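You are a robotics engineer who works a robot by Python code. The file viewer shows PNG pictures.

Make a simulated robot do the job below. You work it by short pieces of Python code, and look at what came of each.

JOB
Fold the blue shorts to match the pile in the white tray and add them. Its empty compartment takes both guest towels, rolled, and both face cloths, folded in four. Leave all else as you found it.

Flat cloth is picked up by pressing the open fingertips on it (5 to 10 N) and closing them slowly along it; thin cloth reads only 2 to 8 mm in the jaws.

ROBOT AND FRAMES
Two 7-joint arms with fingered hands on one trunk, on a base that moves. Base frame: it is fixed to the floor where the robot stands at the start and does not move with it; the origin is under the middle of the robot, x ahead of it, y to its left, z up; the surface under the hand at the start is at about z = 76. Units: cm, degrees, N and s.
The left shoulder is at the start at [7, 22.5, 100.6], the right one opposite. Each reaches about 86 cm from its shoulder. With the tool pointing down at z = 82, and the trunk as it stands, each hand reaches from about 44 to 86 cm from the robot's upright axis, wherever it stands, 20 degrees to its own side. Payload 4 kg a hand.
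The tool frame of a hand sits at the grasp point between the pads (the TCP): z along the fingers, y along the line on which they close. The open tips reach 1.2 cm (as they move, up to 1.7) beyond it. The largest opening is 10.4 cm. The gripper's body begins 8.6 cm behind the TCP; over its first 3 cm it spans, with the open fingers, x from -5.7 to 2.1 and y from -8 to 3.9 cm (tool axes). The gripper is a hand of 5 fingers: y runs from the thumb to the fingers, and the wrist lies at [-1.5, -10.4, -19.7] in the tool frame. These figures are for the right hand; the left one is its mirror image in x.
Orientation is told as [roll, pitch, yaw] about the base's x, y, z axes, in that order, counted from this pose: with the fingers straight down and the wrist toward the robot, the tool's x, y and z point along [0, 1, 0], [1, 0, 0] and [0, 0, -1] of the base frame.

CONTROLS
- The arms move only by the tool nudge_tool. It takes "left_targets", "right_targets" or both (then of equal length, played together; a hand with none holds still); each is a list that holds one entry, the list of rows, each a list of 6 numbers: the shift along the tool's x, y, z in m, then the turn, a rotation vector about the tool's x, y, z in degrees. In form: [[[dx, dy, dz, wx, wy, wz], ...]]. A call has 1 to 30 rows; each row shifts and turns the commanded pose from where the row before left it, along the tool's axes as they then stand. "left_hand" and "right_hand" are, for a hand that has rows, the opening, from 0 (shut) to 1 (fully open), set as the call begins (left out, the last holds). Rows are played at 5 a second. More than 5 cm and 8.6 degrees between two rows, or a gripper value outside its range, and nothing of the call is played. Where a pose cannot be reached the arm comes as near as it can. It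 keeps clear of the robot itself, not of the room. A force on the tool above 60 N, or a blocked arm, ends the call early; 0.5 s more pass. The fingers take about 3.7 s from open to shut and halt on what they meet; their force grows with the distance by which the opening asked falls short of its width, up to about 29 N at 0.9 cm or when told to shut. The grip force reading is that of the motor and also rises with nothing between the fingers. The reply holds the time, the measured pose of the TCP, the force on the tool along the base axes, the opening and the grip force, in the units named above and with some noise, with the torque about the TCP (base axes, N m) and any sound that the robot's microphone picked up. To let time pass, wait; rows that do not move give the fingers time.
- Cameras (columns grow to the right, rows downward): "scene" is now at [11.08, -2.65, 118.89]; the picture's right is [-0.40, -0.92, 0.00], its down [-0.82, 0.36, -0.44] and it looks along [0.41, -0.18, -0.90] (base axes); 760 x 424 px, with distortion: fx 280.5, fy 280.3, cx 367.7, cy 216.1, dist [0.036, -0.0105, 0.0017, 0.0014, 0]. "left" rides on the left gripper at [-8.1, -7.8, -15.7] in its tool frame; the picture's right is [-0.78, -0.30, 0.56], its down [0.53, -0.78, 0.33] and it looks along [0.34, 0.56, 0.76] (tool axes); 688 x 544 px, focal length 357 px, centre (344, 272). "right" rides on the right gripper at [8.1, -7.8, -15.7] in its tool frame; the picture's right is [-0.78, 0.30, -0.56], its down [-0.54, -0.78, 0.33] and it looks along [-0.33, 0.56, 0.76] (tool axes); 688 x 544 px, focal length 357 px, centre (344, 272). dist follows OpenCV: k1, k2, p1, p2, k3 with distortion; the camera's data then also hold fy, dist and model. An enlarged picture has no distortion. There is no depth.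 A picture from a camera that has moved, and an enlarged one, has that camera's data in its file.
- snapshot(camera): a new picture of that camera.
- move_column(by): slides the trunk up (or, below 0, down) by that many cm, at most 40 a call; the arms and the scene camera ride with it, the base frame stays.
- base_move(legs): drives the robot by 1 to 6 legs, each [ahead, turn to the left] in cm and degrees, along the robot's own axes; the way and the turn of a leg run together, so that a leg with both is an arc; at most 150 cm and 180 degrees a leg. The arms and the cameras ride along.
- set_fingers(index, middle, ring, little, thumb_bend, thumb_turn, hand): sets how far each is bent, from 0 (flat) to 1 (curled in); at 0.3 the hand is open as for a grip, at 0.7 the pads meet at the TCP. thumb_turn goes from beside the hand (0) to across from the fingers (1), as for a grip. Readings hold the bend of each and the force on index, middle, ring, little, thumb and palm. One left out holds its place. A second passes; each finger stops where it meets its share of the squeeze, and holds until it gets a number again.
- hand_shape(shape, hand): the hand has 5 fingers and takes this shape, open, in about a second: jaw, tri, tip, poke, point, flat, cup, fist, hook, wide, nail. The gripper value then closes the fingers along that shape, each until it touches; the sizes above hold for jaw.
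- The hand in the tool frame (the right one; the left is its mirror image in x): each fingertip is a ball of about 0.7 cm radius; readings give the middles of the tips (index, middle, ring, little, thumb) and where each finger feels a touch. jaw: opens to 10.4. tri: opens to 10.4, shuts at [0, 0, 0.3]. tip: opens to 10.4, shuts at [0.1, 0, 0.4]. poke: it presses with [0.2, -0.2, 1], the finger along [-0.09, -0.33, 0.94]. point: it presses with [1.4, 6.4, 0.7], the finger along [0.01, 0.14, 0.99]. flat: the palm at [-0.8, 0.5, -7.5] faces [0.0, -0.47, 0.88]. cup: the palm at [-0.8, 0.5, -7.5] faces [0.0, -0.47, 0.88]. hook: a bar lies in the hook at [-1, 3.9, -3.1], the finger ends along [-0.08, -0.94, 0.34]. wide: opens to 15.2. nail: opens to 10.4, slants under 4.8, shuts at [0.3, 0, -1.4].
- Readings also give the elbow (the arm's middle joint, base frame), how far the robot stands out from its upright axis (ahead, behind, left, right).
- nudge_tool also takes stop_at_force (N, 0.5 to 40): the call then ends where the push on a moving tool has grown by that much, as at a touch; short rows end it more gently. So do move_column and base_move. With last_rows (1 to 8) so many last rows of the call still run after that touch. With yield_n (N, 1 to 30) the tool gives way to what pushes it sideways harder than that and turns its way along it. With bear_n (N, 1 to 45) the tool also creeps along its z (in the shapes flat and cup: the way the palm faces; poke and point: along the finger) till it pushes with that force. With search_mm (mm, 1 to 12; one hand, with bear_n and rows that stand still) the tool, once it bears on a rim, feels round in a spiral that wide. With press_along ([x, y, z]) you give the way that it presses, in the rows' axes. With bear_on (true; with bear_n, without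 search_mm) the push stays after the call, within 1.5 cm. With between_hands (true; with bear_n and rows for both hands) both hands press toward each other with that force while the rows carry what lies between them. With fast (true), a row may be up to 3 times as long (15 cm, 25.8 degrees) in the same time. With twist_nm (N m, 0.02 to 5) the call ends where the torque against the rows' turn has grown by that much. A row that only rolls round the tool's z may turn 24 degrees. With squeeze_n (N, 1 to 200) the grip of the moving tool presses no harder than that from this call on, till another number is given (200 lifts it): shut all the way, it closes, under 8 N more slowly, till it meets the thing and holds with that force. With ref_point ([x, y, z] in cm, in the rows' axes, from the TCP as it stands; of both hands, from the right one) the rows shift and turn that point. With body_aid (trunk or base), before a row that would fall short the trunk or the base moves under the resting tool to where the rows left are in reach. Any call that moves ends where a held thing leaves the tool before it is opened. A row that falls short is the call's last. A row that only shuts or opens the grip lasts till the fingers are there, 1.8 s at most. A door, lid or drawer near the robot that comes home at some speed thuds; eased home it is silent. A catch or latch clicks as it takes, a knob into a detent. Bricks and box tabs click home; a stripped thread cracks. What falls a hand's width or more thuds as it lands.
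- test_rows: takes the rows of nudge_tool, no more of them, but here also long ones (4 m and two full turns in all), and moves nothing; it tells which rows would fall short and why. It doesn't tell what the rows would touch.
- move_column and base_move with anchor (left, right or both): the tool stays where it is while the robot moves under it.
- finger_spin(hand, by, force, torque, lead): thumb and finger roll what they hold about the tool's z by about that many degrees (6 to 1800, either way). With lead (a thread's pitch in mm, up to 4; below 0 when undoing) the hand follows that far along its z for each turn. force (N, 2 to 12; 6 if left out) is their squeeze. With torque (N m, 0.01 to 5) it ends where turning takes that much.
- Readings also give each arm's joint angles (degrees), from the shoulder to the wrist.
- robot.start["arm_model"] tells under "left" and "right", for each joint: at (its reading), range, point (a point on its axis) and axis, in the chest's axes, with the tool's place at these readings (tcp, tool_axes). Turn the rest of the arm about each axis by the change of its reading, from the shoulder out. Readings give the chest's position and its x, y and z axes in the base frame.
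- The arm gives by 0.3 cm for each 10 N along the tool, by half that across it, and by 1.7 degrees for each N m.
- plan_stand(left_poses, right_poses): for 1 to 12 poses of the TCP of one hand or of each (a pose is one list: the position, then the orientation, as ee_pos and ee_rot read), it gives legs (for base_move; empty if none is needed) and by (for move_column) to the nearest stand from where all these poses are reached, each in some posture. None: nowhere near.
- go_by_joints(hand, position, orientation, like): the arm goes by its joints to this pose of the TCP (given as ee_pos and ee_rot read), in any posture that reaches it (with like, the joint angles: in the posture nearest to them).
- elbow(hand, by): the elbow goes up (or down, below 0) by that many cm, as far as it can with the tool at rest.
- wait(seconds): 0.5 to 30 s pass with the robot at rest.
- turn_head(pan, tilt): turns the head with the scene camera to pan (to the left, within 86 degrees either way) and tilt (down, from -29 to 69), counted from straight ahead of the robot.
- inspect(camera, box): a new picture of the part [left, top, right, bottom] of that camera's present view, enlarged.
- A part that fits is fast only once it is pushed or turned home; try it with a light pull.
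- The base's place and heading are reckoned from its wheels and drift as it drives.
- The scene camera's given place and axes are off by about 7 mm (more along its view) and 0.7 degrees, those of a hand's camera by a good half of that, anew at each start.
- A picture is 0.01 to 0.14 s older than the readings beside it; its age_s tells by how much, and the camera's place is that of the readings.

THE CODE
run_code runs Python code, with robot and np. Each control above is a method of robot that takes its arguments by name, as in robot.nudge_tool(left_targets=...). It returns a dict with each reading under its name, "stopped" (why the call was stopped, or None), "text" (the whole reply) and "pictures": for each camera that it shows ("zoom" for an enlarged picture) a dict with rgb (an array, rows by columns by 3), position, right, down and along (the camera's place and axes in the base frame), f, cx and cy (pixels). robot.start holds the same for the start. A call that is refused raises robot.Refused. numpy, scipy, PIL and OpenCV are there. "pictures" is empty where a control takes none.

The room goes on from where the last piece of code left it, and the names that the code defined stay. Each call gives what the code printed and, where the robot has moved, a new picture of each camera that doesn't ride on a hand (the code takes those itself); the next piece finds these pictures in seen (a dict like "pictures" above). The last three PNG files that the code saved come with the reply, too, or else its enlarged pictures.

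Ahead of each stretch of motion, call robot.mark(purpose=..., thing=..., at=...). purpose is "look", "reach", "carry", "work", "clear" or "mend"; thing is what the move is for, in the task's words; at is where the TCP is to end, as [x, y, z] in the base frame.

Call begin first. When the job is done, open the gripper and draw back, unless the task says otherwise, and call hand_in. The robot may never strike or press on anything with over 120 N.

Request:
begin()

```text
The code runs in /workdir/runs/start0.
t: 0.0
left_ee_pos: [58.74, 4.99, 98.24]
left_ee_rot: [0.0, -0.1, 0.0]
left_ft_force: [0.0, 0.0, 0.0]
left_ft_torque: [0.0, 0.0, 0.0]
left_opening: 10.37
left_finger_force: 0.1
left_shape: jaw
left_bend: [0.3, 0.3, 0.3, 0.3, 0.3, 0.97]
left_finger forces: [0.0, 0.0, 0.0, 0.1, 0.1, 0.0]
left_fingertips: [[-0.58, 5.79, 0.32], [1.15, 5.88, 0.35], [2.71, 5.94, 0.0], [4.35, 5.7, -1.84], [-0.04, -5.92, 0.23]]
left_joint angles: [100.1, 22.6, -72.6, 91.5, 65.2, -96.4, 63.8]
left_elbow: [37.6, 33.4, 106.6]
right_ee_pos: [50.83, -36.8, 96.47]
right_ee_rot: [0.0, 0.0, 0.1]
right_ft_force: [0.0, 0.0, 0.0]
right_ft_torque: [0.0, 0.0, 0.0]
right_opening: 10.37
right_finger_force: 0.0
right_shape: jaw
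right_bend: [0.3, 0.3, 0.3, 0.3, 0.3, 0.97]
right_finger forces: [0.0, 0.0, 0.1, 0.1, 0.0, 0.0]
right_fingertips: [[0.62, 5.77, 0.3], [-1.11, 5.86, 0.41], [-2.78, 5.89, 0.02], [-4.31, 5.79, -1.9], [0.0, -6.03, 0.17]]
right_joint angles: [67.8, 66.8, -31.8, 109.9, -108.3, 97.6, -149.3]
right_elbow: [20.6, -52.4, 96.9]
trunk travel left (down, up): [-50.1, 43.9]
robot x, y, heading: [0.37, -0.22, -0.3]
stands out: [66.0, 27.0, 41.0, 60.0]
chest position: [0.02, -0.01, 100.57]
chest axes: [[1.0, 0.0, -0.0002], [0.0, 1.0, 0.0001], [0.0002, -0.0001, 1.0]]
head pan, tilt: [-23.5, 63.6]
at 0 s; pictures: scene
```

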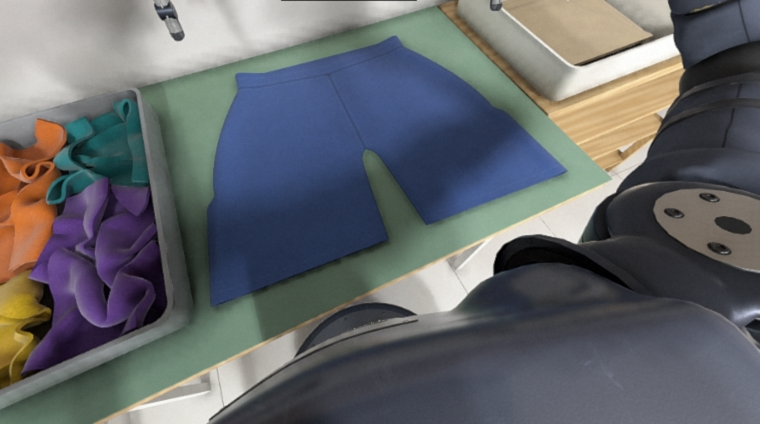

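```python
import json, cv2
from PIL import Image
print({k:(v if k not in ('pictures','text') else '..') for k,v in robot.start.items()})
def save(p,name):
    Image.fromarray(p['rgb']).save(name)
L0=robot.snapshot(camera='left')['pictures']['left']
R0=robot.snapshot(camera='right')['pictures']['right']
S0=robot.start['pictures']['scene']
print({k:v for k,v in S0.items() if k!='rgb'})
print({k:v for k,v in L0.items() if k!='rgb'})
save(L0,'L0.png');save(R0,'R0.png')
```

```text
{'stopped': None, 'text': '..', 't': 0.0, 'left_ee_pos': [58.74, 4.99, 98.24], 'left_ee_rot': [0.0, -0.1, 0.0], 'left_ft_force': [0.0, 0.0, 0.0], 'left_ft_torque': [0.0, 0.0, 0.0], 'left_opening': 10.37, 'left_finger_force': 0.1, 'left_shape': 'jaw', 'left_bend': [0.3, 0.3, 0.3, 0.3, 0.3, 0.97], 'left_finger forces': [0.0, 0.0, 0.0, 0.1, 0.1, 0.0], 'left_fingertips': [[-0.58, 5.79, 0.32], [1.15, 5.88, 0.35], [2.71, 5.94, 0.0], [4.35, 5.7, -1.84], [-0.04, -5.92, 0.23]], 'left_joint angles': [100.1, 22.6, -72.6, 91.5, 65.2, -96.4, 63.8], 'left_elbow': [37.6, 33.4, 106.6], 'right_ee_pos': [50.83, -36.8, 96.47], 'right_ee_rot': [0.0, 0.0, 0.1], 'right_ft_force': [0.0, 0.0, 0.0], 'right_ft_torque': [0.0, 0.0, 0.0], 'right_opening': 10.37, 'right_finger_force': 0.0, 'right_shape': 'jaw', 'right_bend': [0.3, 0.3, 0.3, 0.3, 0.3, 0.97], 'right_finger forces': [0.0, 0.0, 0.1, 0.1, 0.0, 0.0], 'right_fingertips': [[0.62, 5.77, 0.3], [-1.11, 5.86, 0.41], [-2.78, 5.89, 0.02], [-4.31, 5.79, -1.9], [0.0, -6.03, 0.17]], 'right_joint angles': [67.8, 66.8, -31.8, 109.9, -108.3, 97.6, -149.3], 'right_elbow': [20.6, -52.4, 96.9], 'trunk travel left (down, up)': [-50.1, 43.9], 'robot x, y, heading': [0.37, -0.22, -0.3], 'stands out': [66.0, 27.0, 41.0, 60.0], 'chest position': [0.02, -0.01, 100.57], 'chest axes': [[1.0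, 0.0, -0.0002], [0.0, 1.0, 0.0001], [0.0002, -0.0001, 1.0]], 'head pan, tilt': [-23.5, 63.6], 'pictures': '..', 'arm_model': {'left': {'at': [100.12, 22.55, -72.62, 91.53, 65.22, -96.43, 63.76], 'range': [[-66.0, 170.0], [-23.0, 147.0], [-147.0, 147.0], [2.0, 144.0], [-164.0, 164.0], [-115.0, 115.0], [-172.0, 172.0]], 'point': [[6.98, 15.51, 0.01], [6.98, 22.51, 0.01], [15.98, 26.31, 1.61], [37.6, 33.41, 6.08], [42.24, 25.28, 9.94], [48.22, 6.5, 17.4], [51.54, 6.5, 13.02]], 'axis': [[0.0, -1.0, 0.0001], [-0.1759, 0.0001, 0.9844], [-0.9091, -0.3835, -0.1624], [0.2807, -0.276, -0.9193], [-0.2834, 0.8912, -0.3541], [-0.7149, -0.4424, -0.5414], [-0.6034, -0.0008, 0.7974]], 'slides': [False, False, False, False, False, False, False], 'tcp': [58.7, 5.01, -2.3], 'tool_axes': [[-0.0007, 1.0, 0.0004], [1.0, 0.0007, 0.002], [0.002, 0.0004, -1.0]]}, 'right': {'at': [67.83, 66.84, -31.77, 109.86, -108.27, 97.63, -149.33], 'range': [[-66.0, 170.0], [-23.0, 147.0], [-147.0, 147.0], [2.0, 144.0], [-164.0, 164.0], [-115.0, 115.0], [-172.0, 172.0]], 'point': [[6.98, -15.49, 0.01], [6.98, -22.49, 0.01], [10.59, -31.59, -1.46], [20.54, -52.41, -3.67], [27.7, -48.97, 2.6], [40.33, -38.28, 15.65], [43.65, -38.28, 11.26]], 'axis': [[0.0, -1.0, 0.0001], [-0.3772, -0.0001, -0.9261], [0.3643, -0.9194, -0.1483], [-0.5253, -0.3343, 0.7825], [0.5995, 0.5072, 0.6192], [-0.4088, 0.8591, -0.3079], [0.6024, 0.0005, -0.7982]], 'slides': [False, False, False, False, False, False, False], 'tcp': [50.79, -36.78, -4.06], 'tool_axes': [[-0.0019, 1.0, -0.0008], [1.0, 0.0019, 0.0007], [0.0007, -0.0008, -1.0]]}}}
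{'position': array([ 11.08,  -2.65, 118.89]), 'right': array([-0.399 , -0.9169,  0.    ]), 'down': array([-0.8212,  0.3574, -0.4449]), 'along': array([ 0.4079, -0.1775, -0.8956]), 'f': 280.5, 'cx': 367.7, 'cy': 216.1, 'fy': 280.3, 'dist': array([ 0.036 , -0.0105,  0.0017,  0.0014,  0.    ]), 'model': 'radial', 'age_s': 0.047}
{'position': array([ 50.97,  -3.12, 113.92]), 'right': array([-0.2945, -0.7763, -0.5574]), 'down': array([-0.7769,  0.5342, -0.3335]), 'along': array([ 0.5566,  0.3347, -0.7604]), 'f': 356.8, 'cx': 344.0, 'cy': 272.0, 'age_s': 0.022}
at 0 s; pictures: L0.png, R0.png
```

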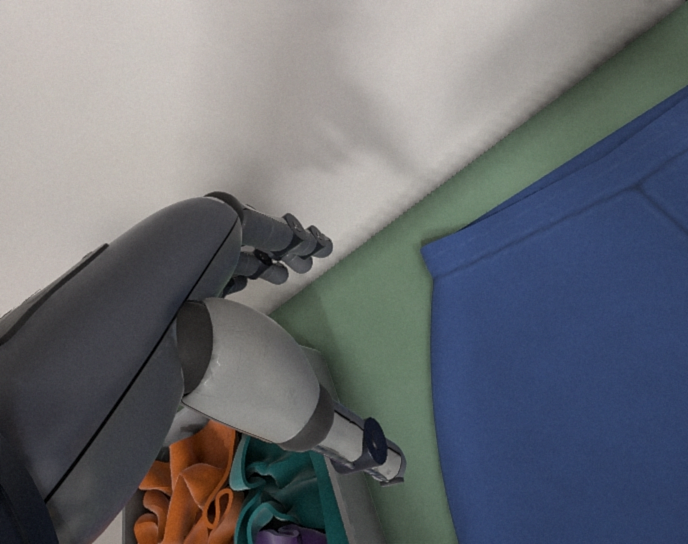

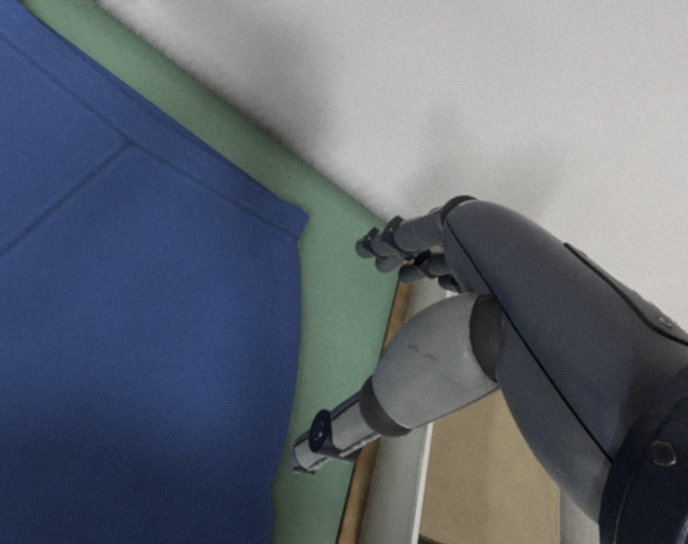

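```python
def ray(p,u,v):
    if 'dist' in p and p.get('dist') is not None and np.any(np.array(p['dist'])!=0):
        K=np.array([[p['f'],0,p['cx']],[0,p.get('fy',p['f']),p['cy']],[0,0,1]])
        x,y=cv2.undistortPoints(np.array([[[u,v]]],float),K,np.array(p['dist'],float))[0,0]
    else:
        x=(u-p['cx'])/p['f'];y=(v-p['cy'])/p.get('fy',p['f'])
    return np.array(p['along'])+x*np.array(p['right'])+y*np.array(p['down'])
def px2w(p,u,v,z=76):
    d=ray(p,u,v);o=np.array(p['position'])
    return o+d*(z-o[2])/d[2]
def w2px(p,P):
    P=np.asarray(P,float);q=P-np.array(p['position'])
    zc=q@np.array(p['along']);x=q@np.array(p['right'])/zc;y=q@np.array(p['down'])/zc
    if 'dist' in p and p.get('dist') is not None:
        k1,k2,p1,p2,k3=p['dist'];r2=x*x+y*y;rad=1+k1*r2+k2*r2*r2+k3*r2**3
        x,y=x*rad+2*p1*x*y+p2*(r2+2*x*x),y*rad+p1*(r2+2*y*y)+2*p2*x*y
    return np.stack([p['f']*x+p['cx'],p.get('fy',p['f'])*y+p['cy']],-1)
def tri(pa,ua,pb,ub):
    o1=np.array(pa['position']);o2=np.array(pb['position']);d1=ray(pa,*ua);d2=ray(pb,*ub)
    t=np.linalg.lstsq(np.stack([d1,-d2],1),o2-o1,rcond=None)[0]
    a=o1+t[0]*d1;b=o2+t[1]*d2
    return (a+b)/2,np.linalg.norm(a-b)
def ortho(p,x0,x1,y0,y1,z=76,s=10,name=None,grid=5):
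    # top view: up = +x, left = +y
    xs=np.arange(x1,x0,-1/s);ys=np.arange(y1,y0,-1/s)
    X,Y=np.meshgrid(xs,ys,indexing='ij')
    P=np.stack([X,Y,np.full_like(X,z)],-1)
    uv=w2px(p,P).astype(np.float32)
    q=(P-np.array(p['position']))
    zc=q@np.array(p['along'])
    bad=(zc<0.35*np.linalg.norm(q,axis=-1))
    uv[bad]=-10
    im=cv2.remap(p['rgb'],uv[...,0],uv[...,1],cv2.INTER_CUBIC)
    im=np.ascontiguousarray(im)
    raw=im.copy()
    if grid:
        ov=im.copy()
        for x in np.arange(np.ceil(x0/grid)*grid,x1,grid):
            r=int(round((x1-x)*s));cv2.line(ov,(0,r),(im.shape[1],r),(255,255,255),1)
        for y in np.arange(np.ceil(y0/grid)*grid,y1,grid):
            c=int(round((y1-y)*s));cv2.line(ov,(c,0),(c,im.shape[0]),(255,255,255),1)
        im=cv2.addWeighted(im,0.78,ov,0.22,0)
        for x in np.arange(np.ceil(x0/grid)*grid,x1,grid):
            r=int(round((x1-x)*s));cv2.putText(im,'%g'%x,(2,r-2),0,0.4,(255,255,0),1)
        for y in np.arange(np.ceil(y0/grid)*grid,y1,grid):
            c=int(round((y1-y)*s));cv2.putText(im,'%g'%y,(c+2,12),0,0.4,(255,255,0),1)
    if name: Image.fromarray(im).save(name)
    return raw
robot.mark(purpose='look',thing='white tray',at=[50.8,-36.8,96.5])
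r=robot.turn_head(pan=-58,tilt=45)
print(r['text'])
S1=robot.snapshot(camera='scene')['pictures']['scene']
Image.fromarray(S1['rgb']).resize((1520,848),Image.BICUBIC).save('S1.png')
```

```text
t: 1.4
left_ee_pos: [58.74, 4.99, 98.24]
left_ee_rot: [0.0, -0.1, 0.0]
left_ft_force: [0.1, 0.1, 0.2]
left_ft_torque: [-0.02, 0.02, -0.01]
left_opening: 10.37
left_finger_force: 0.1
left_shape: jaw
left_bend: [0.3, 0.3, 0.3, 0.3, 0.3, 0.97]
left_finger forces: [0.0, 0.1, 0.0, 0.0, 0.0, 0.1]
left_fingertips: [[-0.58, 5.79, 0.32], [1.15, 5.88, 0.35], [2.71, 5.94, 0.0], [4.35, 5.7, -1.84], [-0.04, -5.92, 0.23]]
left_joint angles: [100.1, 22.5, -72.6, 91.5, 65.2, -96.4, 63.8]
left_elbow: [37.6, 33.4, 106.6]
right_ee_pos: [50.82, -36.8, 96.47]
right_ee_rot: [0.0, 0.0, 0.1]
right_ft_force: [0.1, -0.1, 0.0]
right_ft_torque: [0.01, 0.01, 0.01]
right_opening: 10.37
right_finger_force: 0.1
right_shape: jaw
right_bend: [0.3, 0.3, 0.3, 0.3, 0.3, 0.97]
right_finger forces: [0.1, 0.0, 0.0, 0.0, 0.1, 0.0]
right_fingertips: [[0.62, 5.77, 0.3], [-1.11, 5.86, 0.41], [-2.78, 5.89, 0.02], [-4.31, 5.79, -1.9], [0.0, -6.03, 0.17]]
right_joint angles: [67.8, 66.8, -31.8, 109.9, -108.3, 97.6, -149.3]
right_elbow: [20.6, -52.4, 96.9]
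trunk travel left (down, up): [-50.1, 43.9]
robot x, y, heading: [0.37, -0.22, -0.3]
stands out: [66.0, 27.0, 41.0, 60.0]
chest position: [0.02, -0.01, 100.57]
chest axes: [[1.0, 0.0, -0.0002], [0.0, 1.0, 0.0001], [0.0002, -0.0001, 1.0]]
head pan, tilt: [-58.0, 45.0]
at 1 s; pictures: scene, S1.png
```

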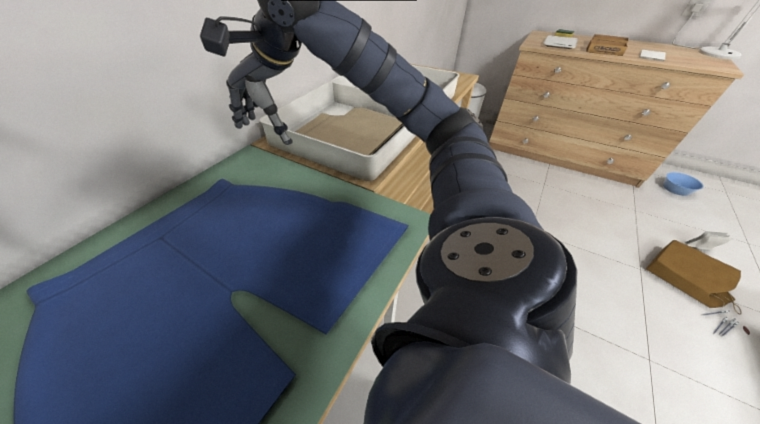

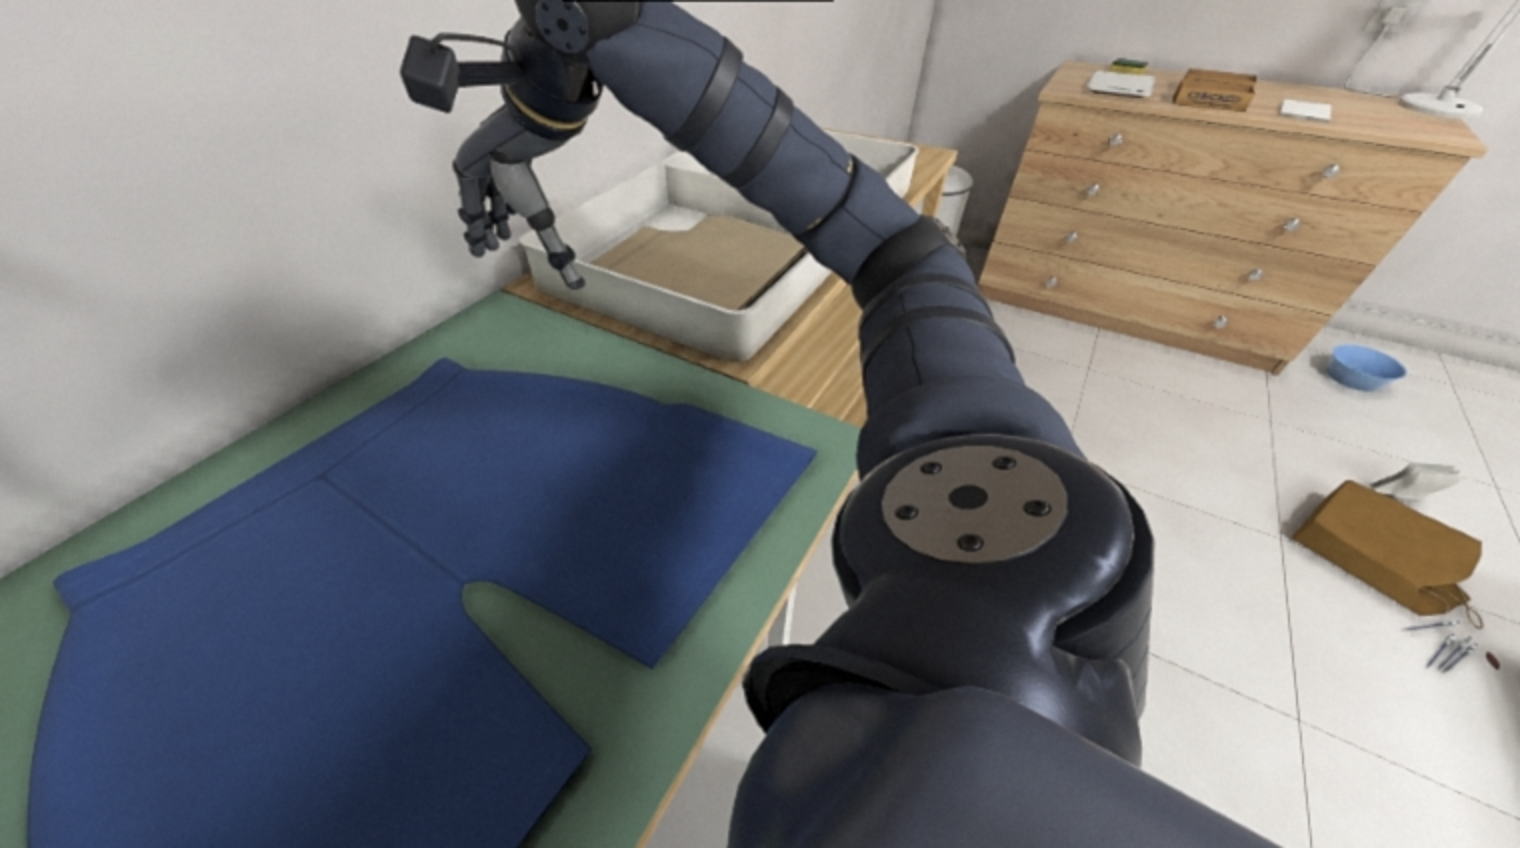

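```python
Z1=robot.inspect(camera='scene',box=[250,50,470,200])['pictures']['zoom'];save(Z1,'Z1.png')
print(Z1['rgb'].shape)
robot.mark(purpose='look',thing='towels and face cloths in the grey bin',at=[58.7,5,98.2])
r=robot.turn_head(pan=35,tilt=52)
S2=robot.snapshot(camera='scene')['pictures']['scene']
Image.fromarray(S2['rgb']).resize((1520,848),Image.BICUBIC).save('S2.png')
ortho(S0,5,85,-90,60,s=9,name='o0.png');
```

```text
(422, 760, 3)
at 3 s; pictures: scene, Z1.png, S2.png, o0.png
```

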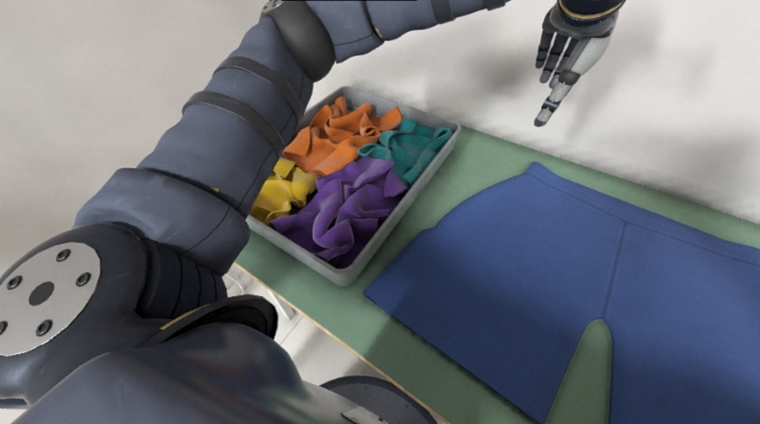

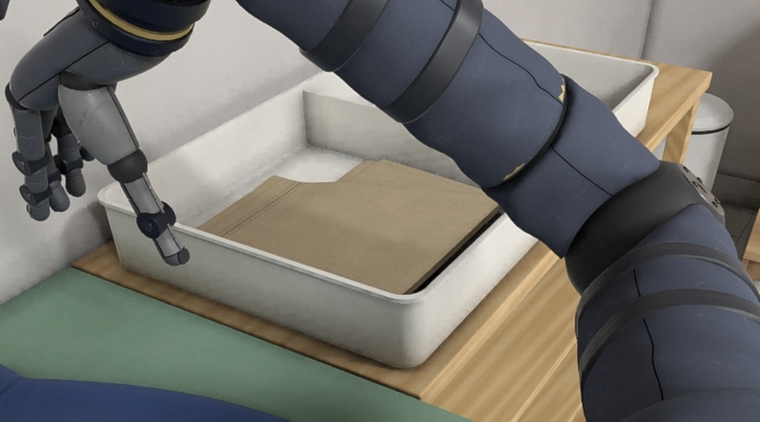

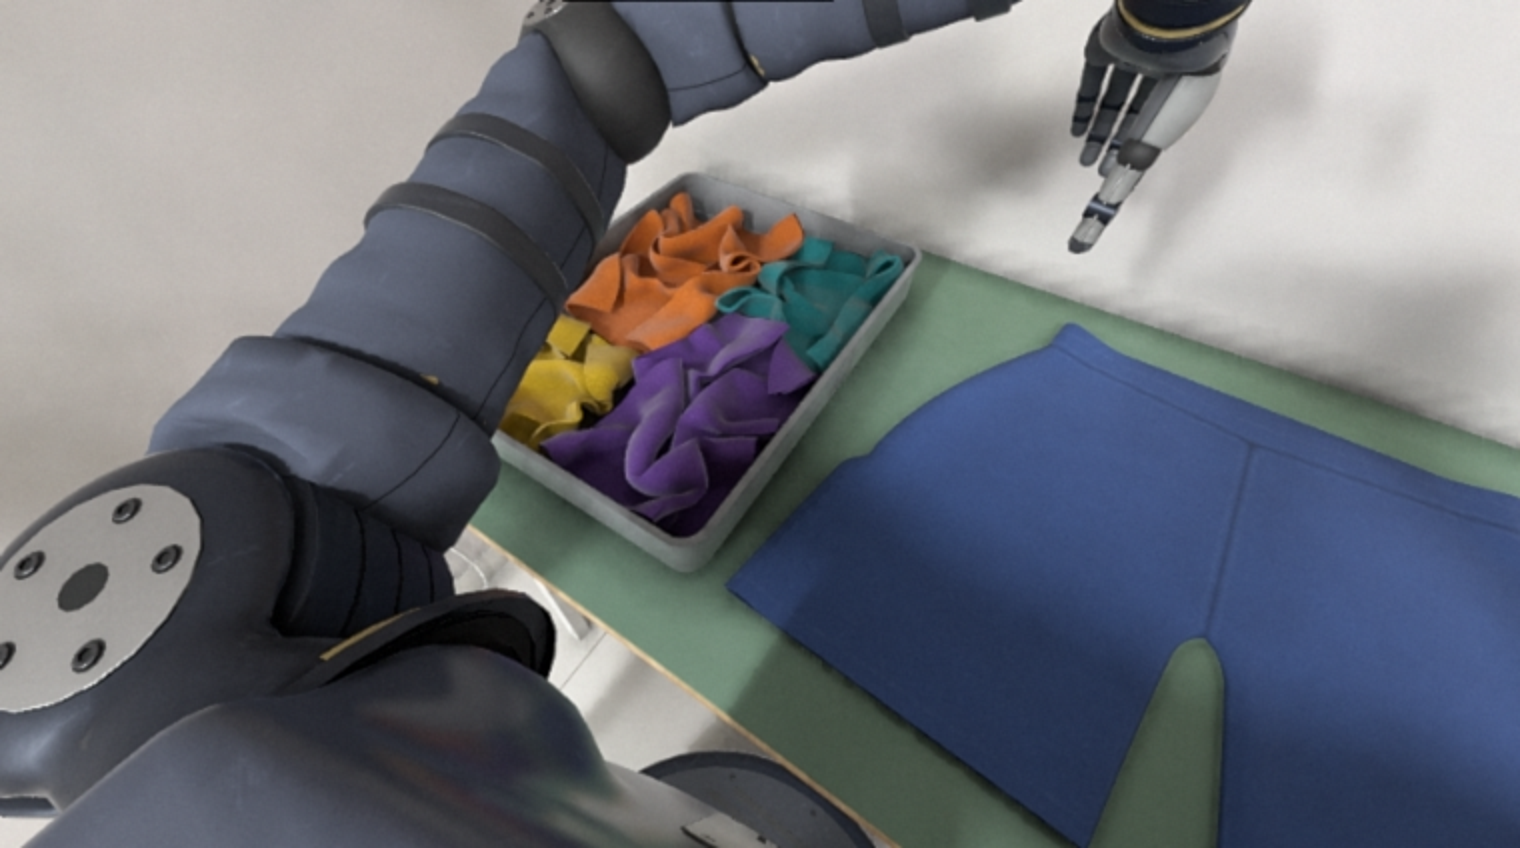

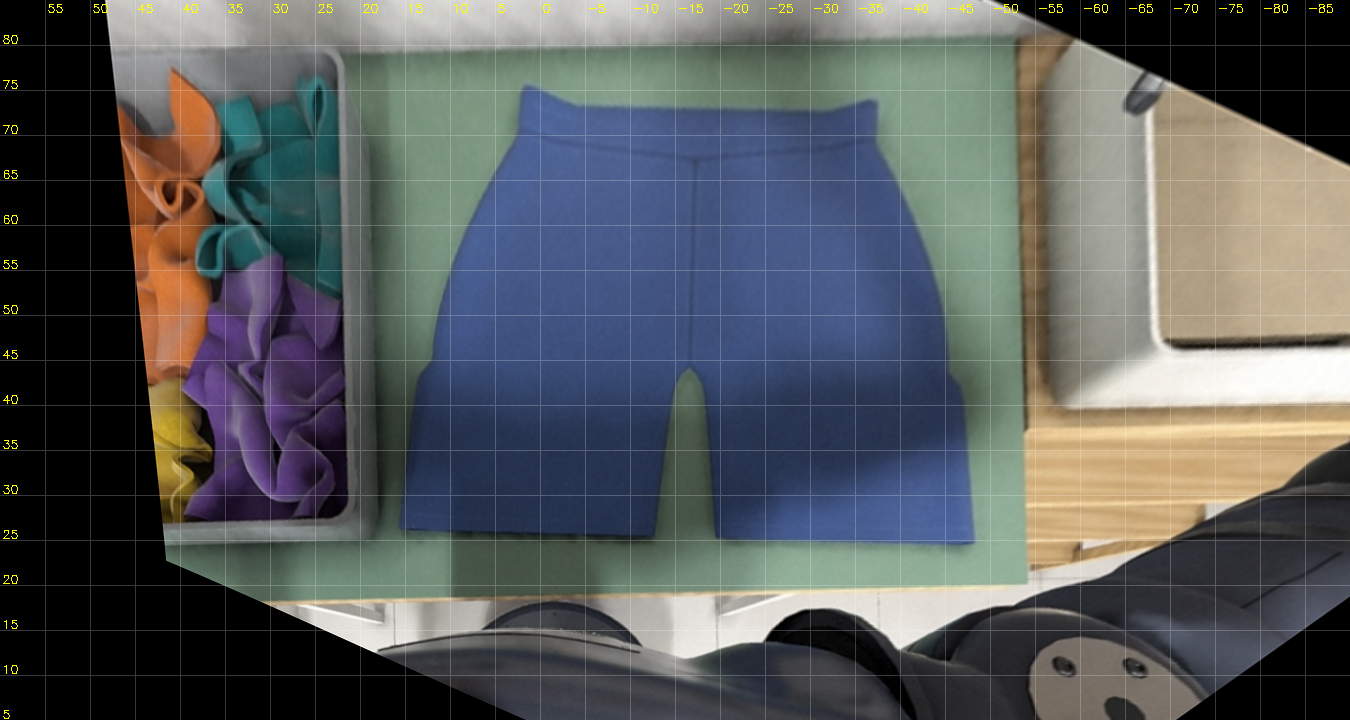

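```python
ortho(Z1,25,90,-125,-45,z=79,s=12,name='o1.png');
Z2=robot.inspect(camera='scene',box=[230,70,480,290])['pictures']['zoom'];save(Z2,'Z2.png')
ortho(S2,15,85,5,75,z=79,s=12,name='o2.png');
```

```text
at 3 s; pictures: o1.png, Z2.png, o2.png
```

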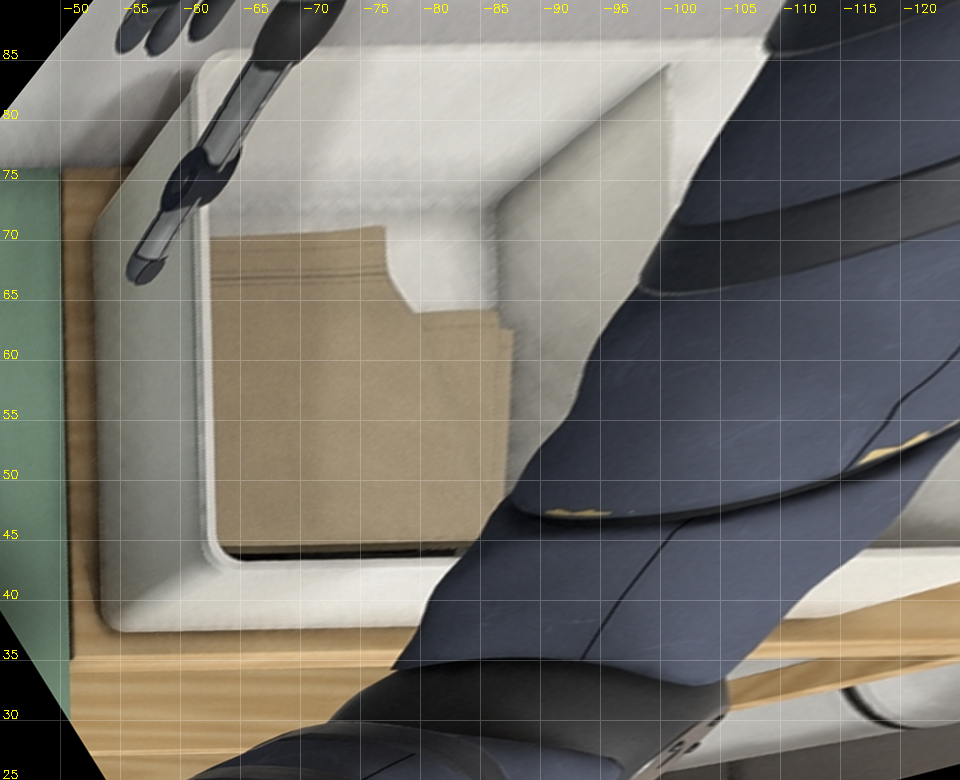

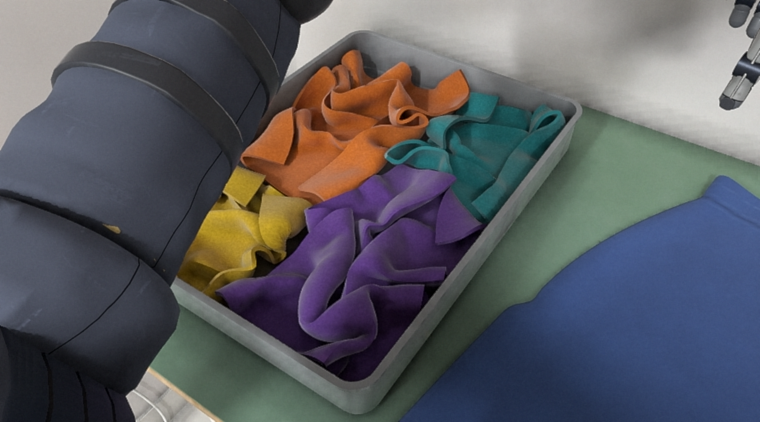

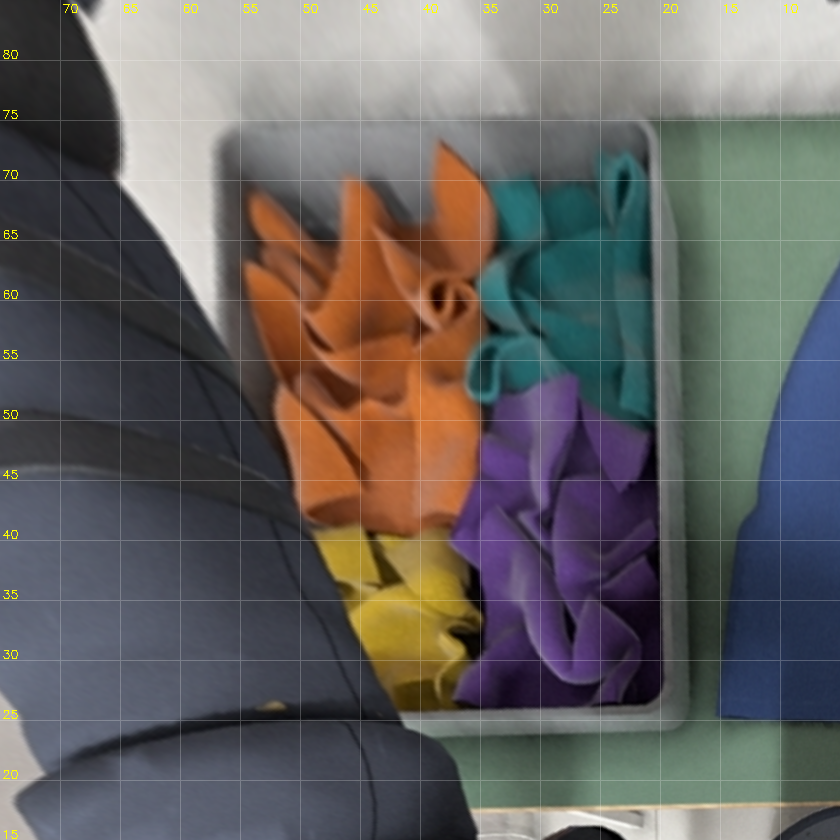

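```python
import time, os
print(os.cpu_count())
from scipy.spatial.transform import Rotation as Rot, Slerp
AM=robot.start['arm_model']
R0m=np.array([[0,1,0],[1,0,0],[0,0,-1.]]).T
def rpy2R(rpy): return Rot.from_euler('xyz',rpy,degrees=True).as_matrix()@R0m
def R2rpy(R): return Rot.from_matrix(R@R0m.T).as_euler('xyz',degrees=True)
def rodr(a,t):
    K=np.array([[0,-a[2],a[1]],[a[2],0,-a[0]],[-a[1],a[0],0]])
    return np.eye(3)+np.sin(t)*K+(1-np.cos(t))*K@K
MD={}
for h in ('left','right'):
    m=AM[h];ax=np.array(m['axis']);ax/=np.linalg.norm(ax,axis=1)[:,None]
    U,_,Vt=np.linalg.svd(np.array(m['tool_axes']).T)
    MD[h]=dict(at=np.radians(m['at']),rng=np.radians(m['range']),pt=np.array(m['point']),ax=ax,tcp=np.array(m['tcp']),R=U@Vt)
def fk(h,q):
    m=MD[h];R=np.eye(3);t=np.zeros(3);P=[];A=[]
    for i in range(7):
        p=R@m['pt'][i]+t;a=R@m['ax'][i];P.append(p);A.append(a)
        Ri=rodr(a,q[i]-m['at'][i]);R=Ri@R;t=Ri@(t-p)+p
    return R@m['tcp']+t,R@m['R'],np.array(P),np.array(A)
def ik(h,pos,R,q0,it=60,margin=4):
    m=MD[h];q=np.array(q0,float);lo=m['rng'][:,0]+np.radians(margin);hi=m['rng'][:,1]-np.radians(margin)
    for k in range(it):
        p,Rc,P,A=fk(h,q)
        e=np.r_[pos-p,20*Rot.from_matrix(R@Rc.T).as_rotvec()]
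        if np.linalg.norm(e)<0.03:break
        J=np.r_[np.cross(A,p-P).T,20*A.T]
        act=np.ones(7)
        for _ in range(3):
            Jw=J*act
            dq=Jw.T@np.linalg.solve(Jw@Jw.T+2.0*np.eye(6),e)
            bad=((q+dq<lo)&(q<=lo+1e-6))|((q+dq>hi)&(q>=hi-1e-6))
            if not bad.any():break
            act[bad]=0
        n=np.abs(dq).max()
        if n>0.3:dq*=0.3/n
        q=np.clip(q+dq,lo,hi)
    return q,np.linalg.norm(e),P
for h in ('left','right'):
    q0=MD[h]['at'];p,R,P,A=fk(h,q0);print(h,p,np.linalg.norm(P[3]-P[1]),np.linalg.norm(P[5]-P[3]))
# reach maps for the right hand, tool down, several trunk heights
for H in (100.6,110,120,130):
    print('chest z',H)
    for x in range(85,15,-5):
        s='%3d '%x;q=MD['right']['at']
        for y in range(20,-95,-5):
            q,e,P=ik('right',np.array([x,y,76.5-H]),rpy2R([0,0,0]),MD['right']['at'])
            s+=('#' if e<0.1 else '.')
        print(s)
```

```text
2
left [58.7   5.01 -2.3 ] 33.06416942855211 31.065654668781725
right [ 50.79 -36.78  -4.06] 33.054839282622446 31.057421013342363
chest z 100.6
 85 .......................
 80 ......####.............
 75 ...#########...........
 70 ..###########..........
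 65 .#############.........
 60 ##############.........
 55 ###############........
 50 ###############........
 45 ###############........
 40 ######.....####........
 35 #####.......###...###..
 30 .###.........#..#####..
 25 ..##..........#######..
 20 ..............########.
chest z 110
 85 .......................
 80 ........#..............
 75 ....########...........
 70 ..###########..........
 65 .#############.........
 60 .#############.........
 55 ###############........
 50 ###############........
 45 ###############...#....
 40 ###############..###...
 35 ######.....#########...
 30 .####.......#########..
 25 ..###........########..
 20 .............########..
chest z 120
 85 .......................
 80 .......................
 75 ......#####............
 70 ...#########...........
 65 ..############.........
 60 .#############.........
 55 .##############........
 50 ###############...#....
 45 #######...#####...#....
 40 #######....#####...#...
 35 ######.....#..####.....
 30 ######........######...
 25 .#####........#######..
 20 .#####........#######..
chest z 130
 85 .......................
 80 .......................
 75 .......................
 70 ......#####............
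 65 ...##########..........
 60 ..############.........
 55 .######...####.........
 50 .#####.....######......
 45 .#####.....#######.....
 40 .####......########....
 35 .####......########....
 30 .####......########....
 25 .###........#...####...
 20 ..##............####...
at 3 s; pictures: none, as the robot has not moved
```

```python
for nm,uv,z in [('tray rim NL',(415,298),85),('tray rim FL',(100,192),85),('tray rim NR',(658,68),85),('divider far top',(303,90),85),('divider far bottom',(306,146),76.5),('tray bottom NL',(412,368),76),('bottom FL',(120,262),76),('side table NR',(711,72),76),('side NL',(420,398),76)]:
    print(nm,px2w(Z1,*uv,z).round(1))
for nm,uv,z in [('bin rim NR',(360,390),83),('bin rim FR',(582,104),83),('bin rim FL',(357,30),83),('bin bottom NR',(358,413),76)]:
    print(nm,px2w(Z2,*uv,z).round(1))
# waist corner by two cameras
print(tri(S0,(236,73),L0,(421,246)))
print(tri(S0,(397,36),R0,(309,215)))
print(tri(S0,(328,74),R0,(132,143)),tri(L0,(638,187),R0,(132,143)))
ortho(S1,5,85,-130,30,s=8,name='o1.png');
```

```text
tray rim NL [ 38.4 -55.5  85. ]
tray rim FL [ 74.6 -55.1  85. ]
tray rim NR [  39.5 -118.1   85. ]
divider far top [ 74.  -87.5  85. ]
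divider far bottom [ 76.5 -90.2  76.5]
tray bottom NL [ 39.7 -57.3  76. ]
bottom FL [ 76.4 -56.4  76. ]
side table NR [  39.  -148.2   76. ]
side NL [ 36.9 -54.   76. ]
bin rim NR [24.9 18.  83. ]
bin rim FR [69.1 19.3 83. ]
bin rim FL [67.5 51.8 83. ]
bin bottom NR [25.6 19.3 76. ]
(array([74.89098644,  2.05907283, 76.5388458 ]), np.float64(0.829830856847141))
(array([ 72.86640333, -36.90862612,  76.67003874]), np.float64(0.8164714325688519))
(array([ 67.07847025, -17.05051912,  76.30838636]), np.float64(0.46863856382884606)) (array([ 67.03842675, -17.09099116,  76.91492204]), np.float64(0.242918417502936))
at 3 s; pictures: o1.png
```

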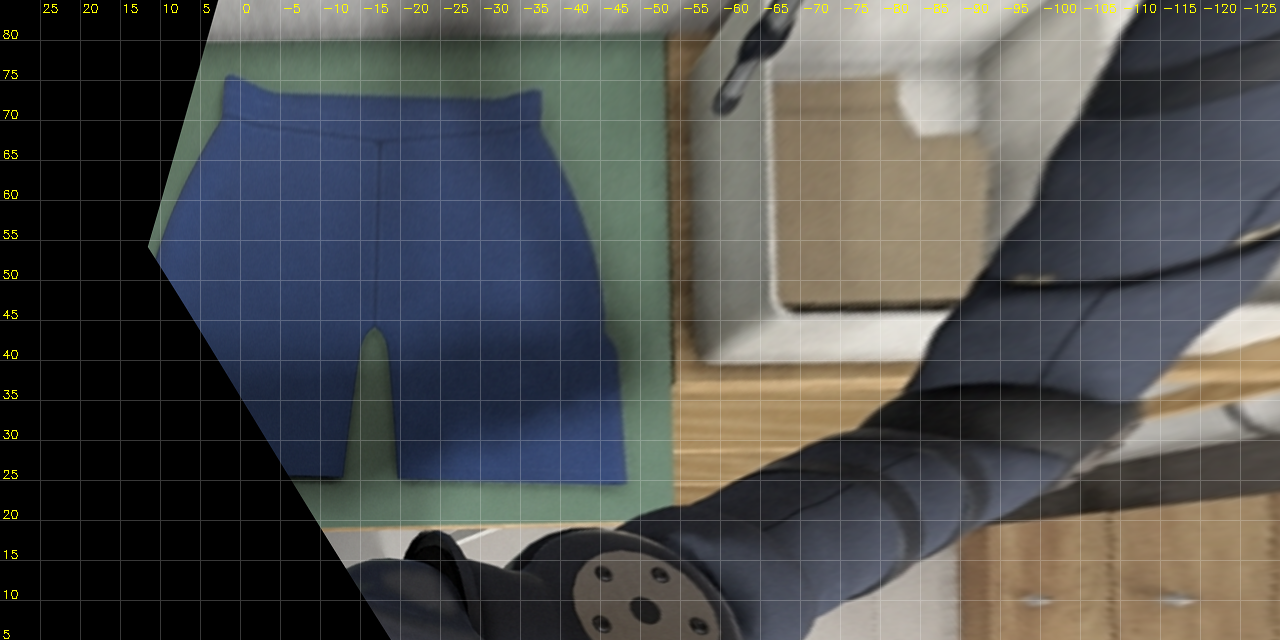

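```python
robot.mark(purpose='look',thing='pile in the white tray',at=[50.8,-36.8,96.5])
r=robot.turn_head(pan=-50,tilt=40)
S3=robot.snapshot(camera='scene')['pictures']['scene']
c=w2px(S3,[60,-77,79]);print(c)
Z3=robot.inspect(camera='scene',box=[int(c[0]-63),int(c[1]-35),int(c[0]+63),int(c[1]+35)])['pictures']['zoom']
def enh(rgb,lo=2,hi=98):
    g=cv2.cvtColor(rgb,cv2.COLOR_RGB2LAB);g[...,0]=cv2.createCLAHE(4.0,(4,4)).apply(g[...,0]);return cv2.cvtColor(g,cv2.COLOR_LAB2RGB)
Image.fromarray(enh(Z3['rgb'])).resize((1520,844),Image.BICUBIC).save('Z3.png')
Z4=robot.inspect(camera='right',box=[400,380,600,544])['pictures']['zoom'];Image.fromarray(enh(Z4['rgb'])).save('Z4.png')
```

```text
[390.36366407 150.60950793]
at 5 s; pictures: scene, Z3.png, Z4.png
```

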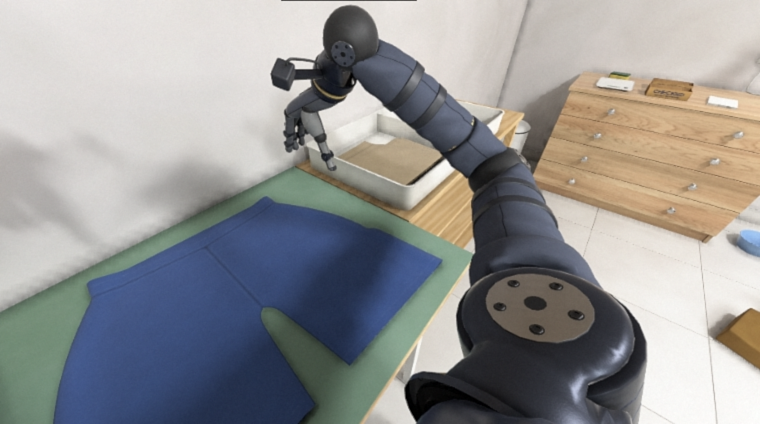

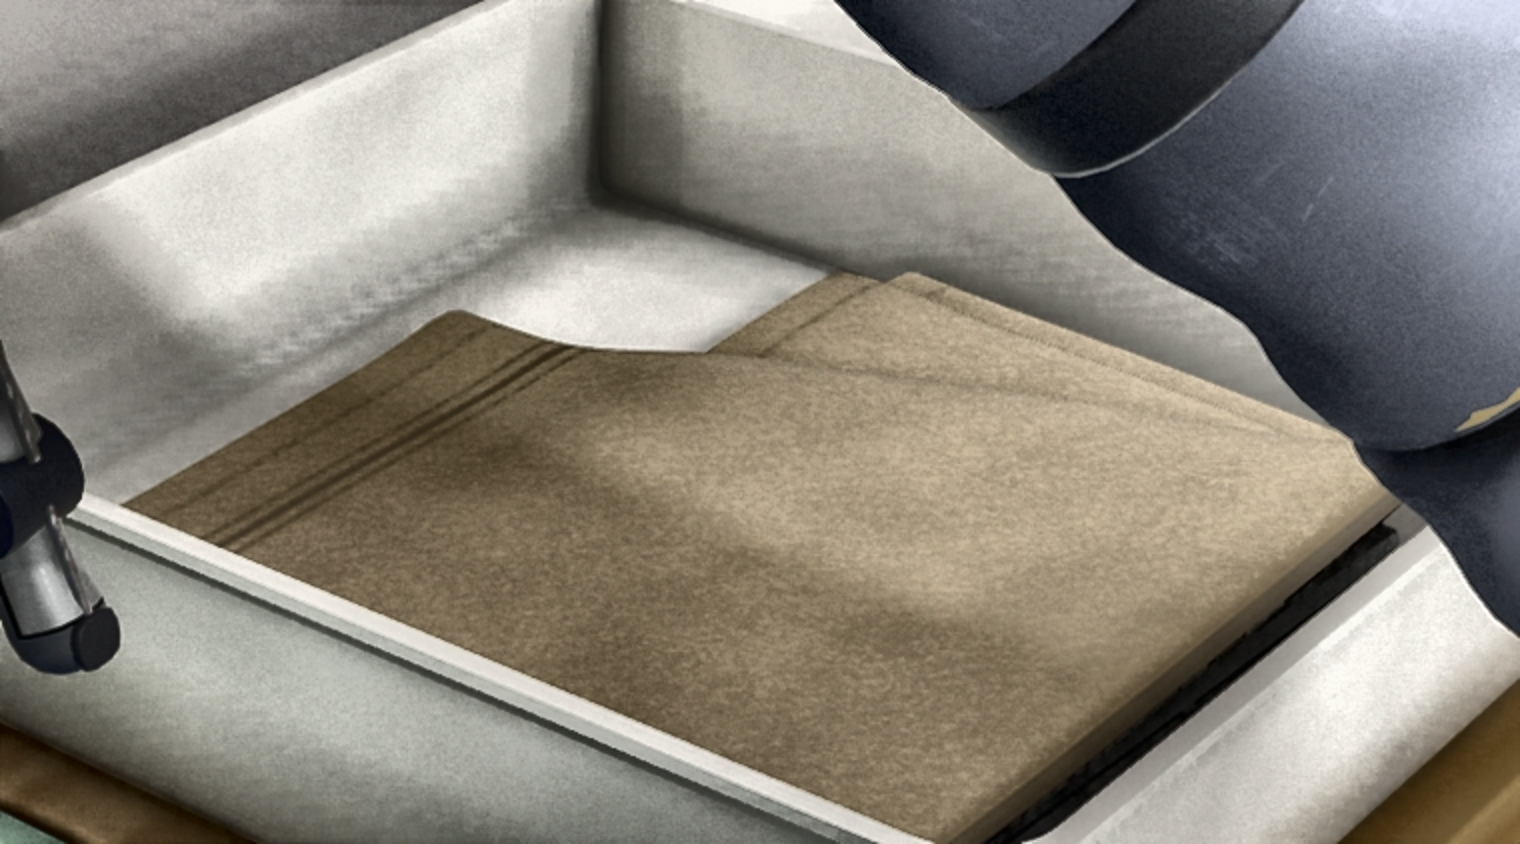

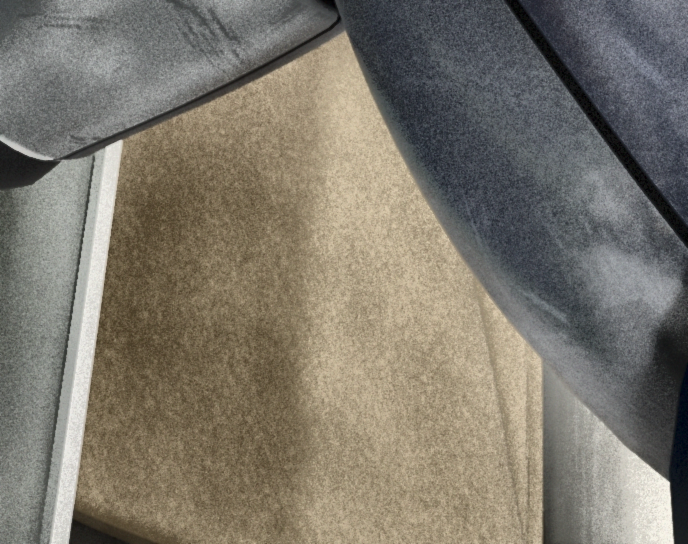

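```python
for z in (78,79,80,81,82):
    a=[px2w(Z3,u/2,v/2,z)[:2].round(1) for u,v in [(460,311),(840,272),(915,272),(1350,445),(935,820),(1380,480),(130,500),(1100,380)]]
    b=[px2w(Z4,u,v,z)[:2].round(1) for u,v in [(541,400),(541,540),(80,497),(200,540),(480,285),(520,520)]]
    print(z,'scene',*a);print(z,'right',*b)
A=ortho(dict(Z3,rgb=enh(Z3['rgb'])),35,80,-95,-50,z=80.5,s=15,name='a.png')
B=ortho(dict(Z4,rgb=enh(Z4['rgb'])),35,80,-95,-50,z=80.5,s=15,name='b.png')
Image.fromarray(np.hstack([np.array(Image.open('a.png')),np.array(Image.open('b.png'))])).save('ab.png');os.remove('a.png');os.remove('b.png')
```

```text
78 scene [ 72.5 -78.7] [ 65.4 -88.2] [ 63.7 -89.7] [ 48.  -88.2] [ 46.2 -65.1] [ 46.4 -86.9] [ 71.8 -64.1] [ 55.5 -87.1]
78 right [ 55.8 -90. ] [ 50.4 -89.7] [ 45.3 -63. ] [ 45.5 -68.9] [ 59.1 -85.4] [ 50.8 -88.2]
79 scene [ 71.1 -77.1] [ 64.2 -86.4] [ 62.5 -87.8] [ 47.2 -86.4] [ 45.4 -63.8] [ 45.6 -85.1] [ 70.4 -62.8] [ 54.5 -85.3]
79 right [ 55.4 -88.2] [ 50.2 -87.9] [ 45.2 -62. ] [ 45.4 -67.7] [ 58.6 -83.8] [ 50.6 -86.4]
80 scene [ 69.7 -75.5] [ 63.  -84.6] [ 61.3 -86. ] [ 46.3 -84.5] [ 44.6 -62.5] [ 44.8 -83.3] [ 69.  -61.5] [ 53.5 -83.5]
80 right [ 55.1 -86.4] [ 50.  -86.1] [ 45.2 -61. ] [ 45.4 -66.5] [ 58.2 -82.1] [ 50.3 -84.7]
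81 scene [ 68.3 -73.9] [ 61.7 -82.7] [ 60.1 -84.1] [ 45.5 -82.7] [ 43.8 -61.2] [ 44.  -81.5] [ 67.6 -60.2] [ 52.5 -81.7]
81 right [ 54.7 -84.6] [ 49.8 -84.3] [ 45.1 -60. ] [ 45.3 -65.3] [ 57.7 -80.4] [ 50.1 -82.9]
82 scene [ 66.9 -72.2] [ 60.5 -80.9] [ 58.9 -82.2] [ 44.7 -80.9] [ 43.  -59.8] [ 43.2 -79.7] [ 66.3 -58.9] [ 51.5 -79.9]
82 right [ 54.3 -82.8] [ 49.6 -82.5] [ 45. -59.] [ 45.2 -64.2] [ 57.2 -78.8] [ 49.9 -81.2]
at 5 s; pictures: ab.png
```

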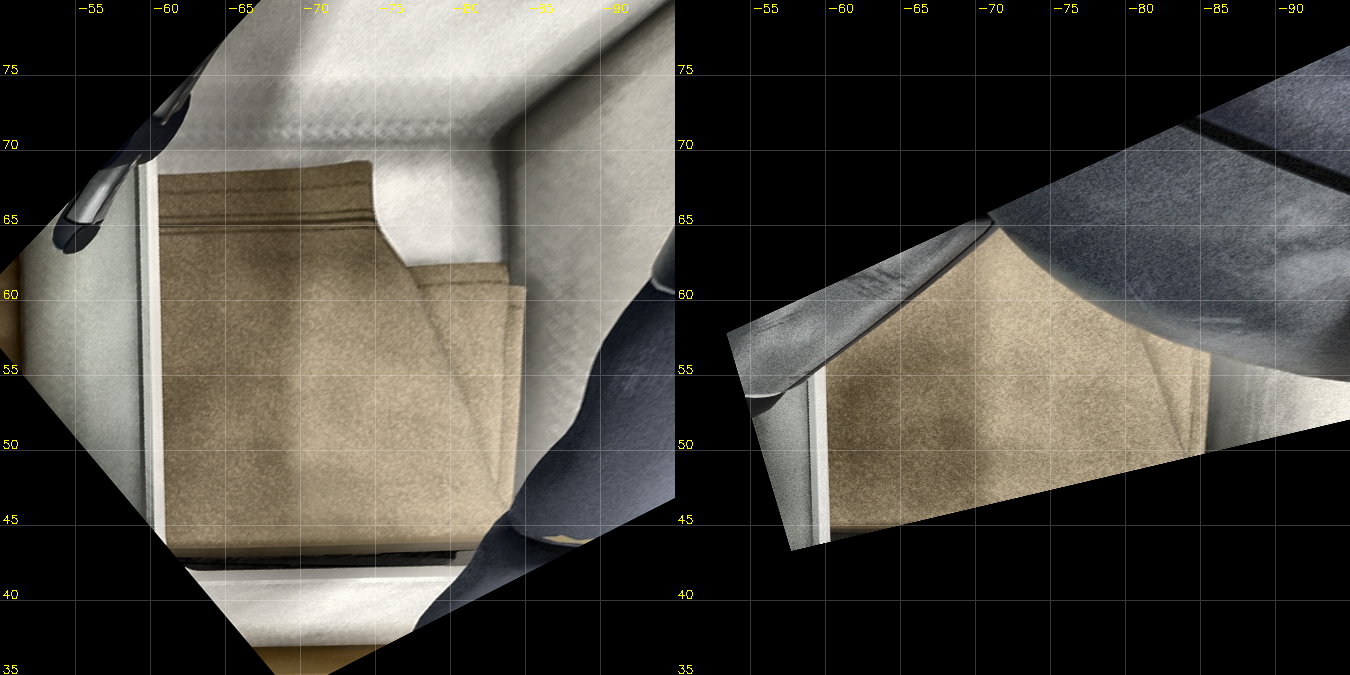

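```python
ST=dict(robot.start)
ST.update({k:v for k,v in r.items()})
def pose(h): return np.array(ST[h+'_ee_pos'],float),rpy2R(ST[h+'_ee_rot'])
def mkrows(p0,R0,poses):
    rows=[];p,R=np.array(p0,float),R0
    for (p1,R1) in poses:
        p1=np.array(p1,float)
        rows.append(list(map(float,np.r_[R.T@(p1-p)/100,Rot.from_matrix(R.T@R1).as_rotvec(degrees=True)])));p,R=p1,R1
    return rows
def test(h,pl):
    p,R=pose(h)
    rows=mkrows(p,R,[(a,rpy2R(b) if np.ndim(b)==1 else b) for a,b in pl])
    t=robot.test_rows(**{h+'_targets':[rows]})
    return t
t=test('left',[([42,32,85],[0,0,-60]),([42,32,77],[0,0,-60]),([42,0,95],[0,0,-75]),([42,-15,90],[0,0,-90]),([42,-30,78],[0,0,-90])])
print(t.keys());print(t['text'])
t=test('left',[([36,32,85],[0,0,-60]),([36,32,77],[0,0,-60]),([36,0,95],[0,0,-75]),([36,-15,90],[0,0,-90]),([36,-30,78],[0,0,-90])])
print(t['text'])
```

```text
dict_keys(['stopped', 'text', 'every row is in reach', 'left fingertips at the last pose, as now bent (base frame)', 'pictures'])
every row is in reach
left fingertips at the last pose, as now bent (base frame): [[41.4, -35.8, 77.7], [43.1, -35.9, 77.6], [44.8, -36.0, 78.0], [46.3, -35.7, 79.9], [42.0, -24.1, 77.8]]
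every row is in reach
left fingertips at the last pose, as now bent (base frame): [[35.4, -35.8, 77.7], [37.1, -35.9, 77.6], [38.8, -36.0, 78.0], [40.3, -35.7, 79.9], [36.0, -24.1, 77.8]]
at 5 s; pictures: scene
```

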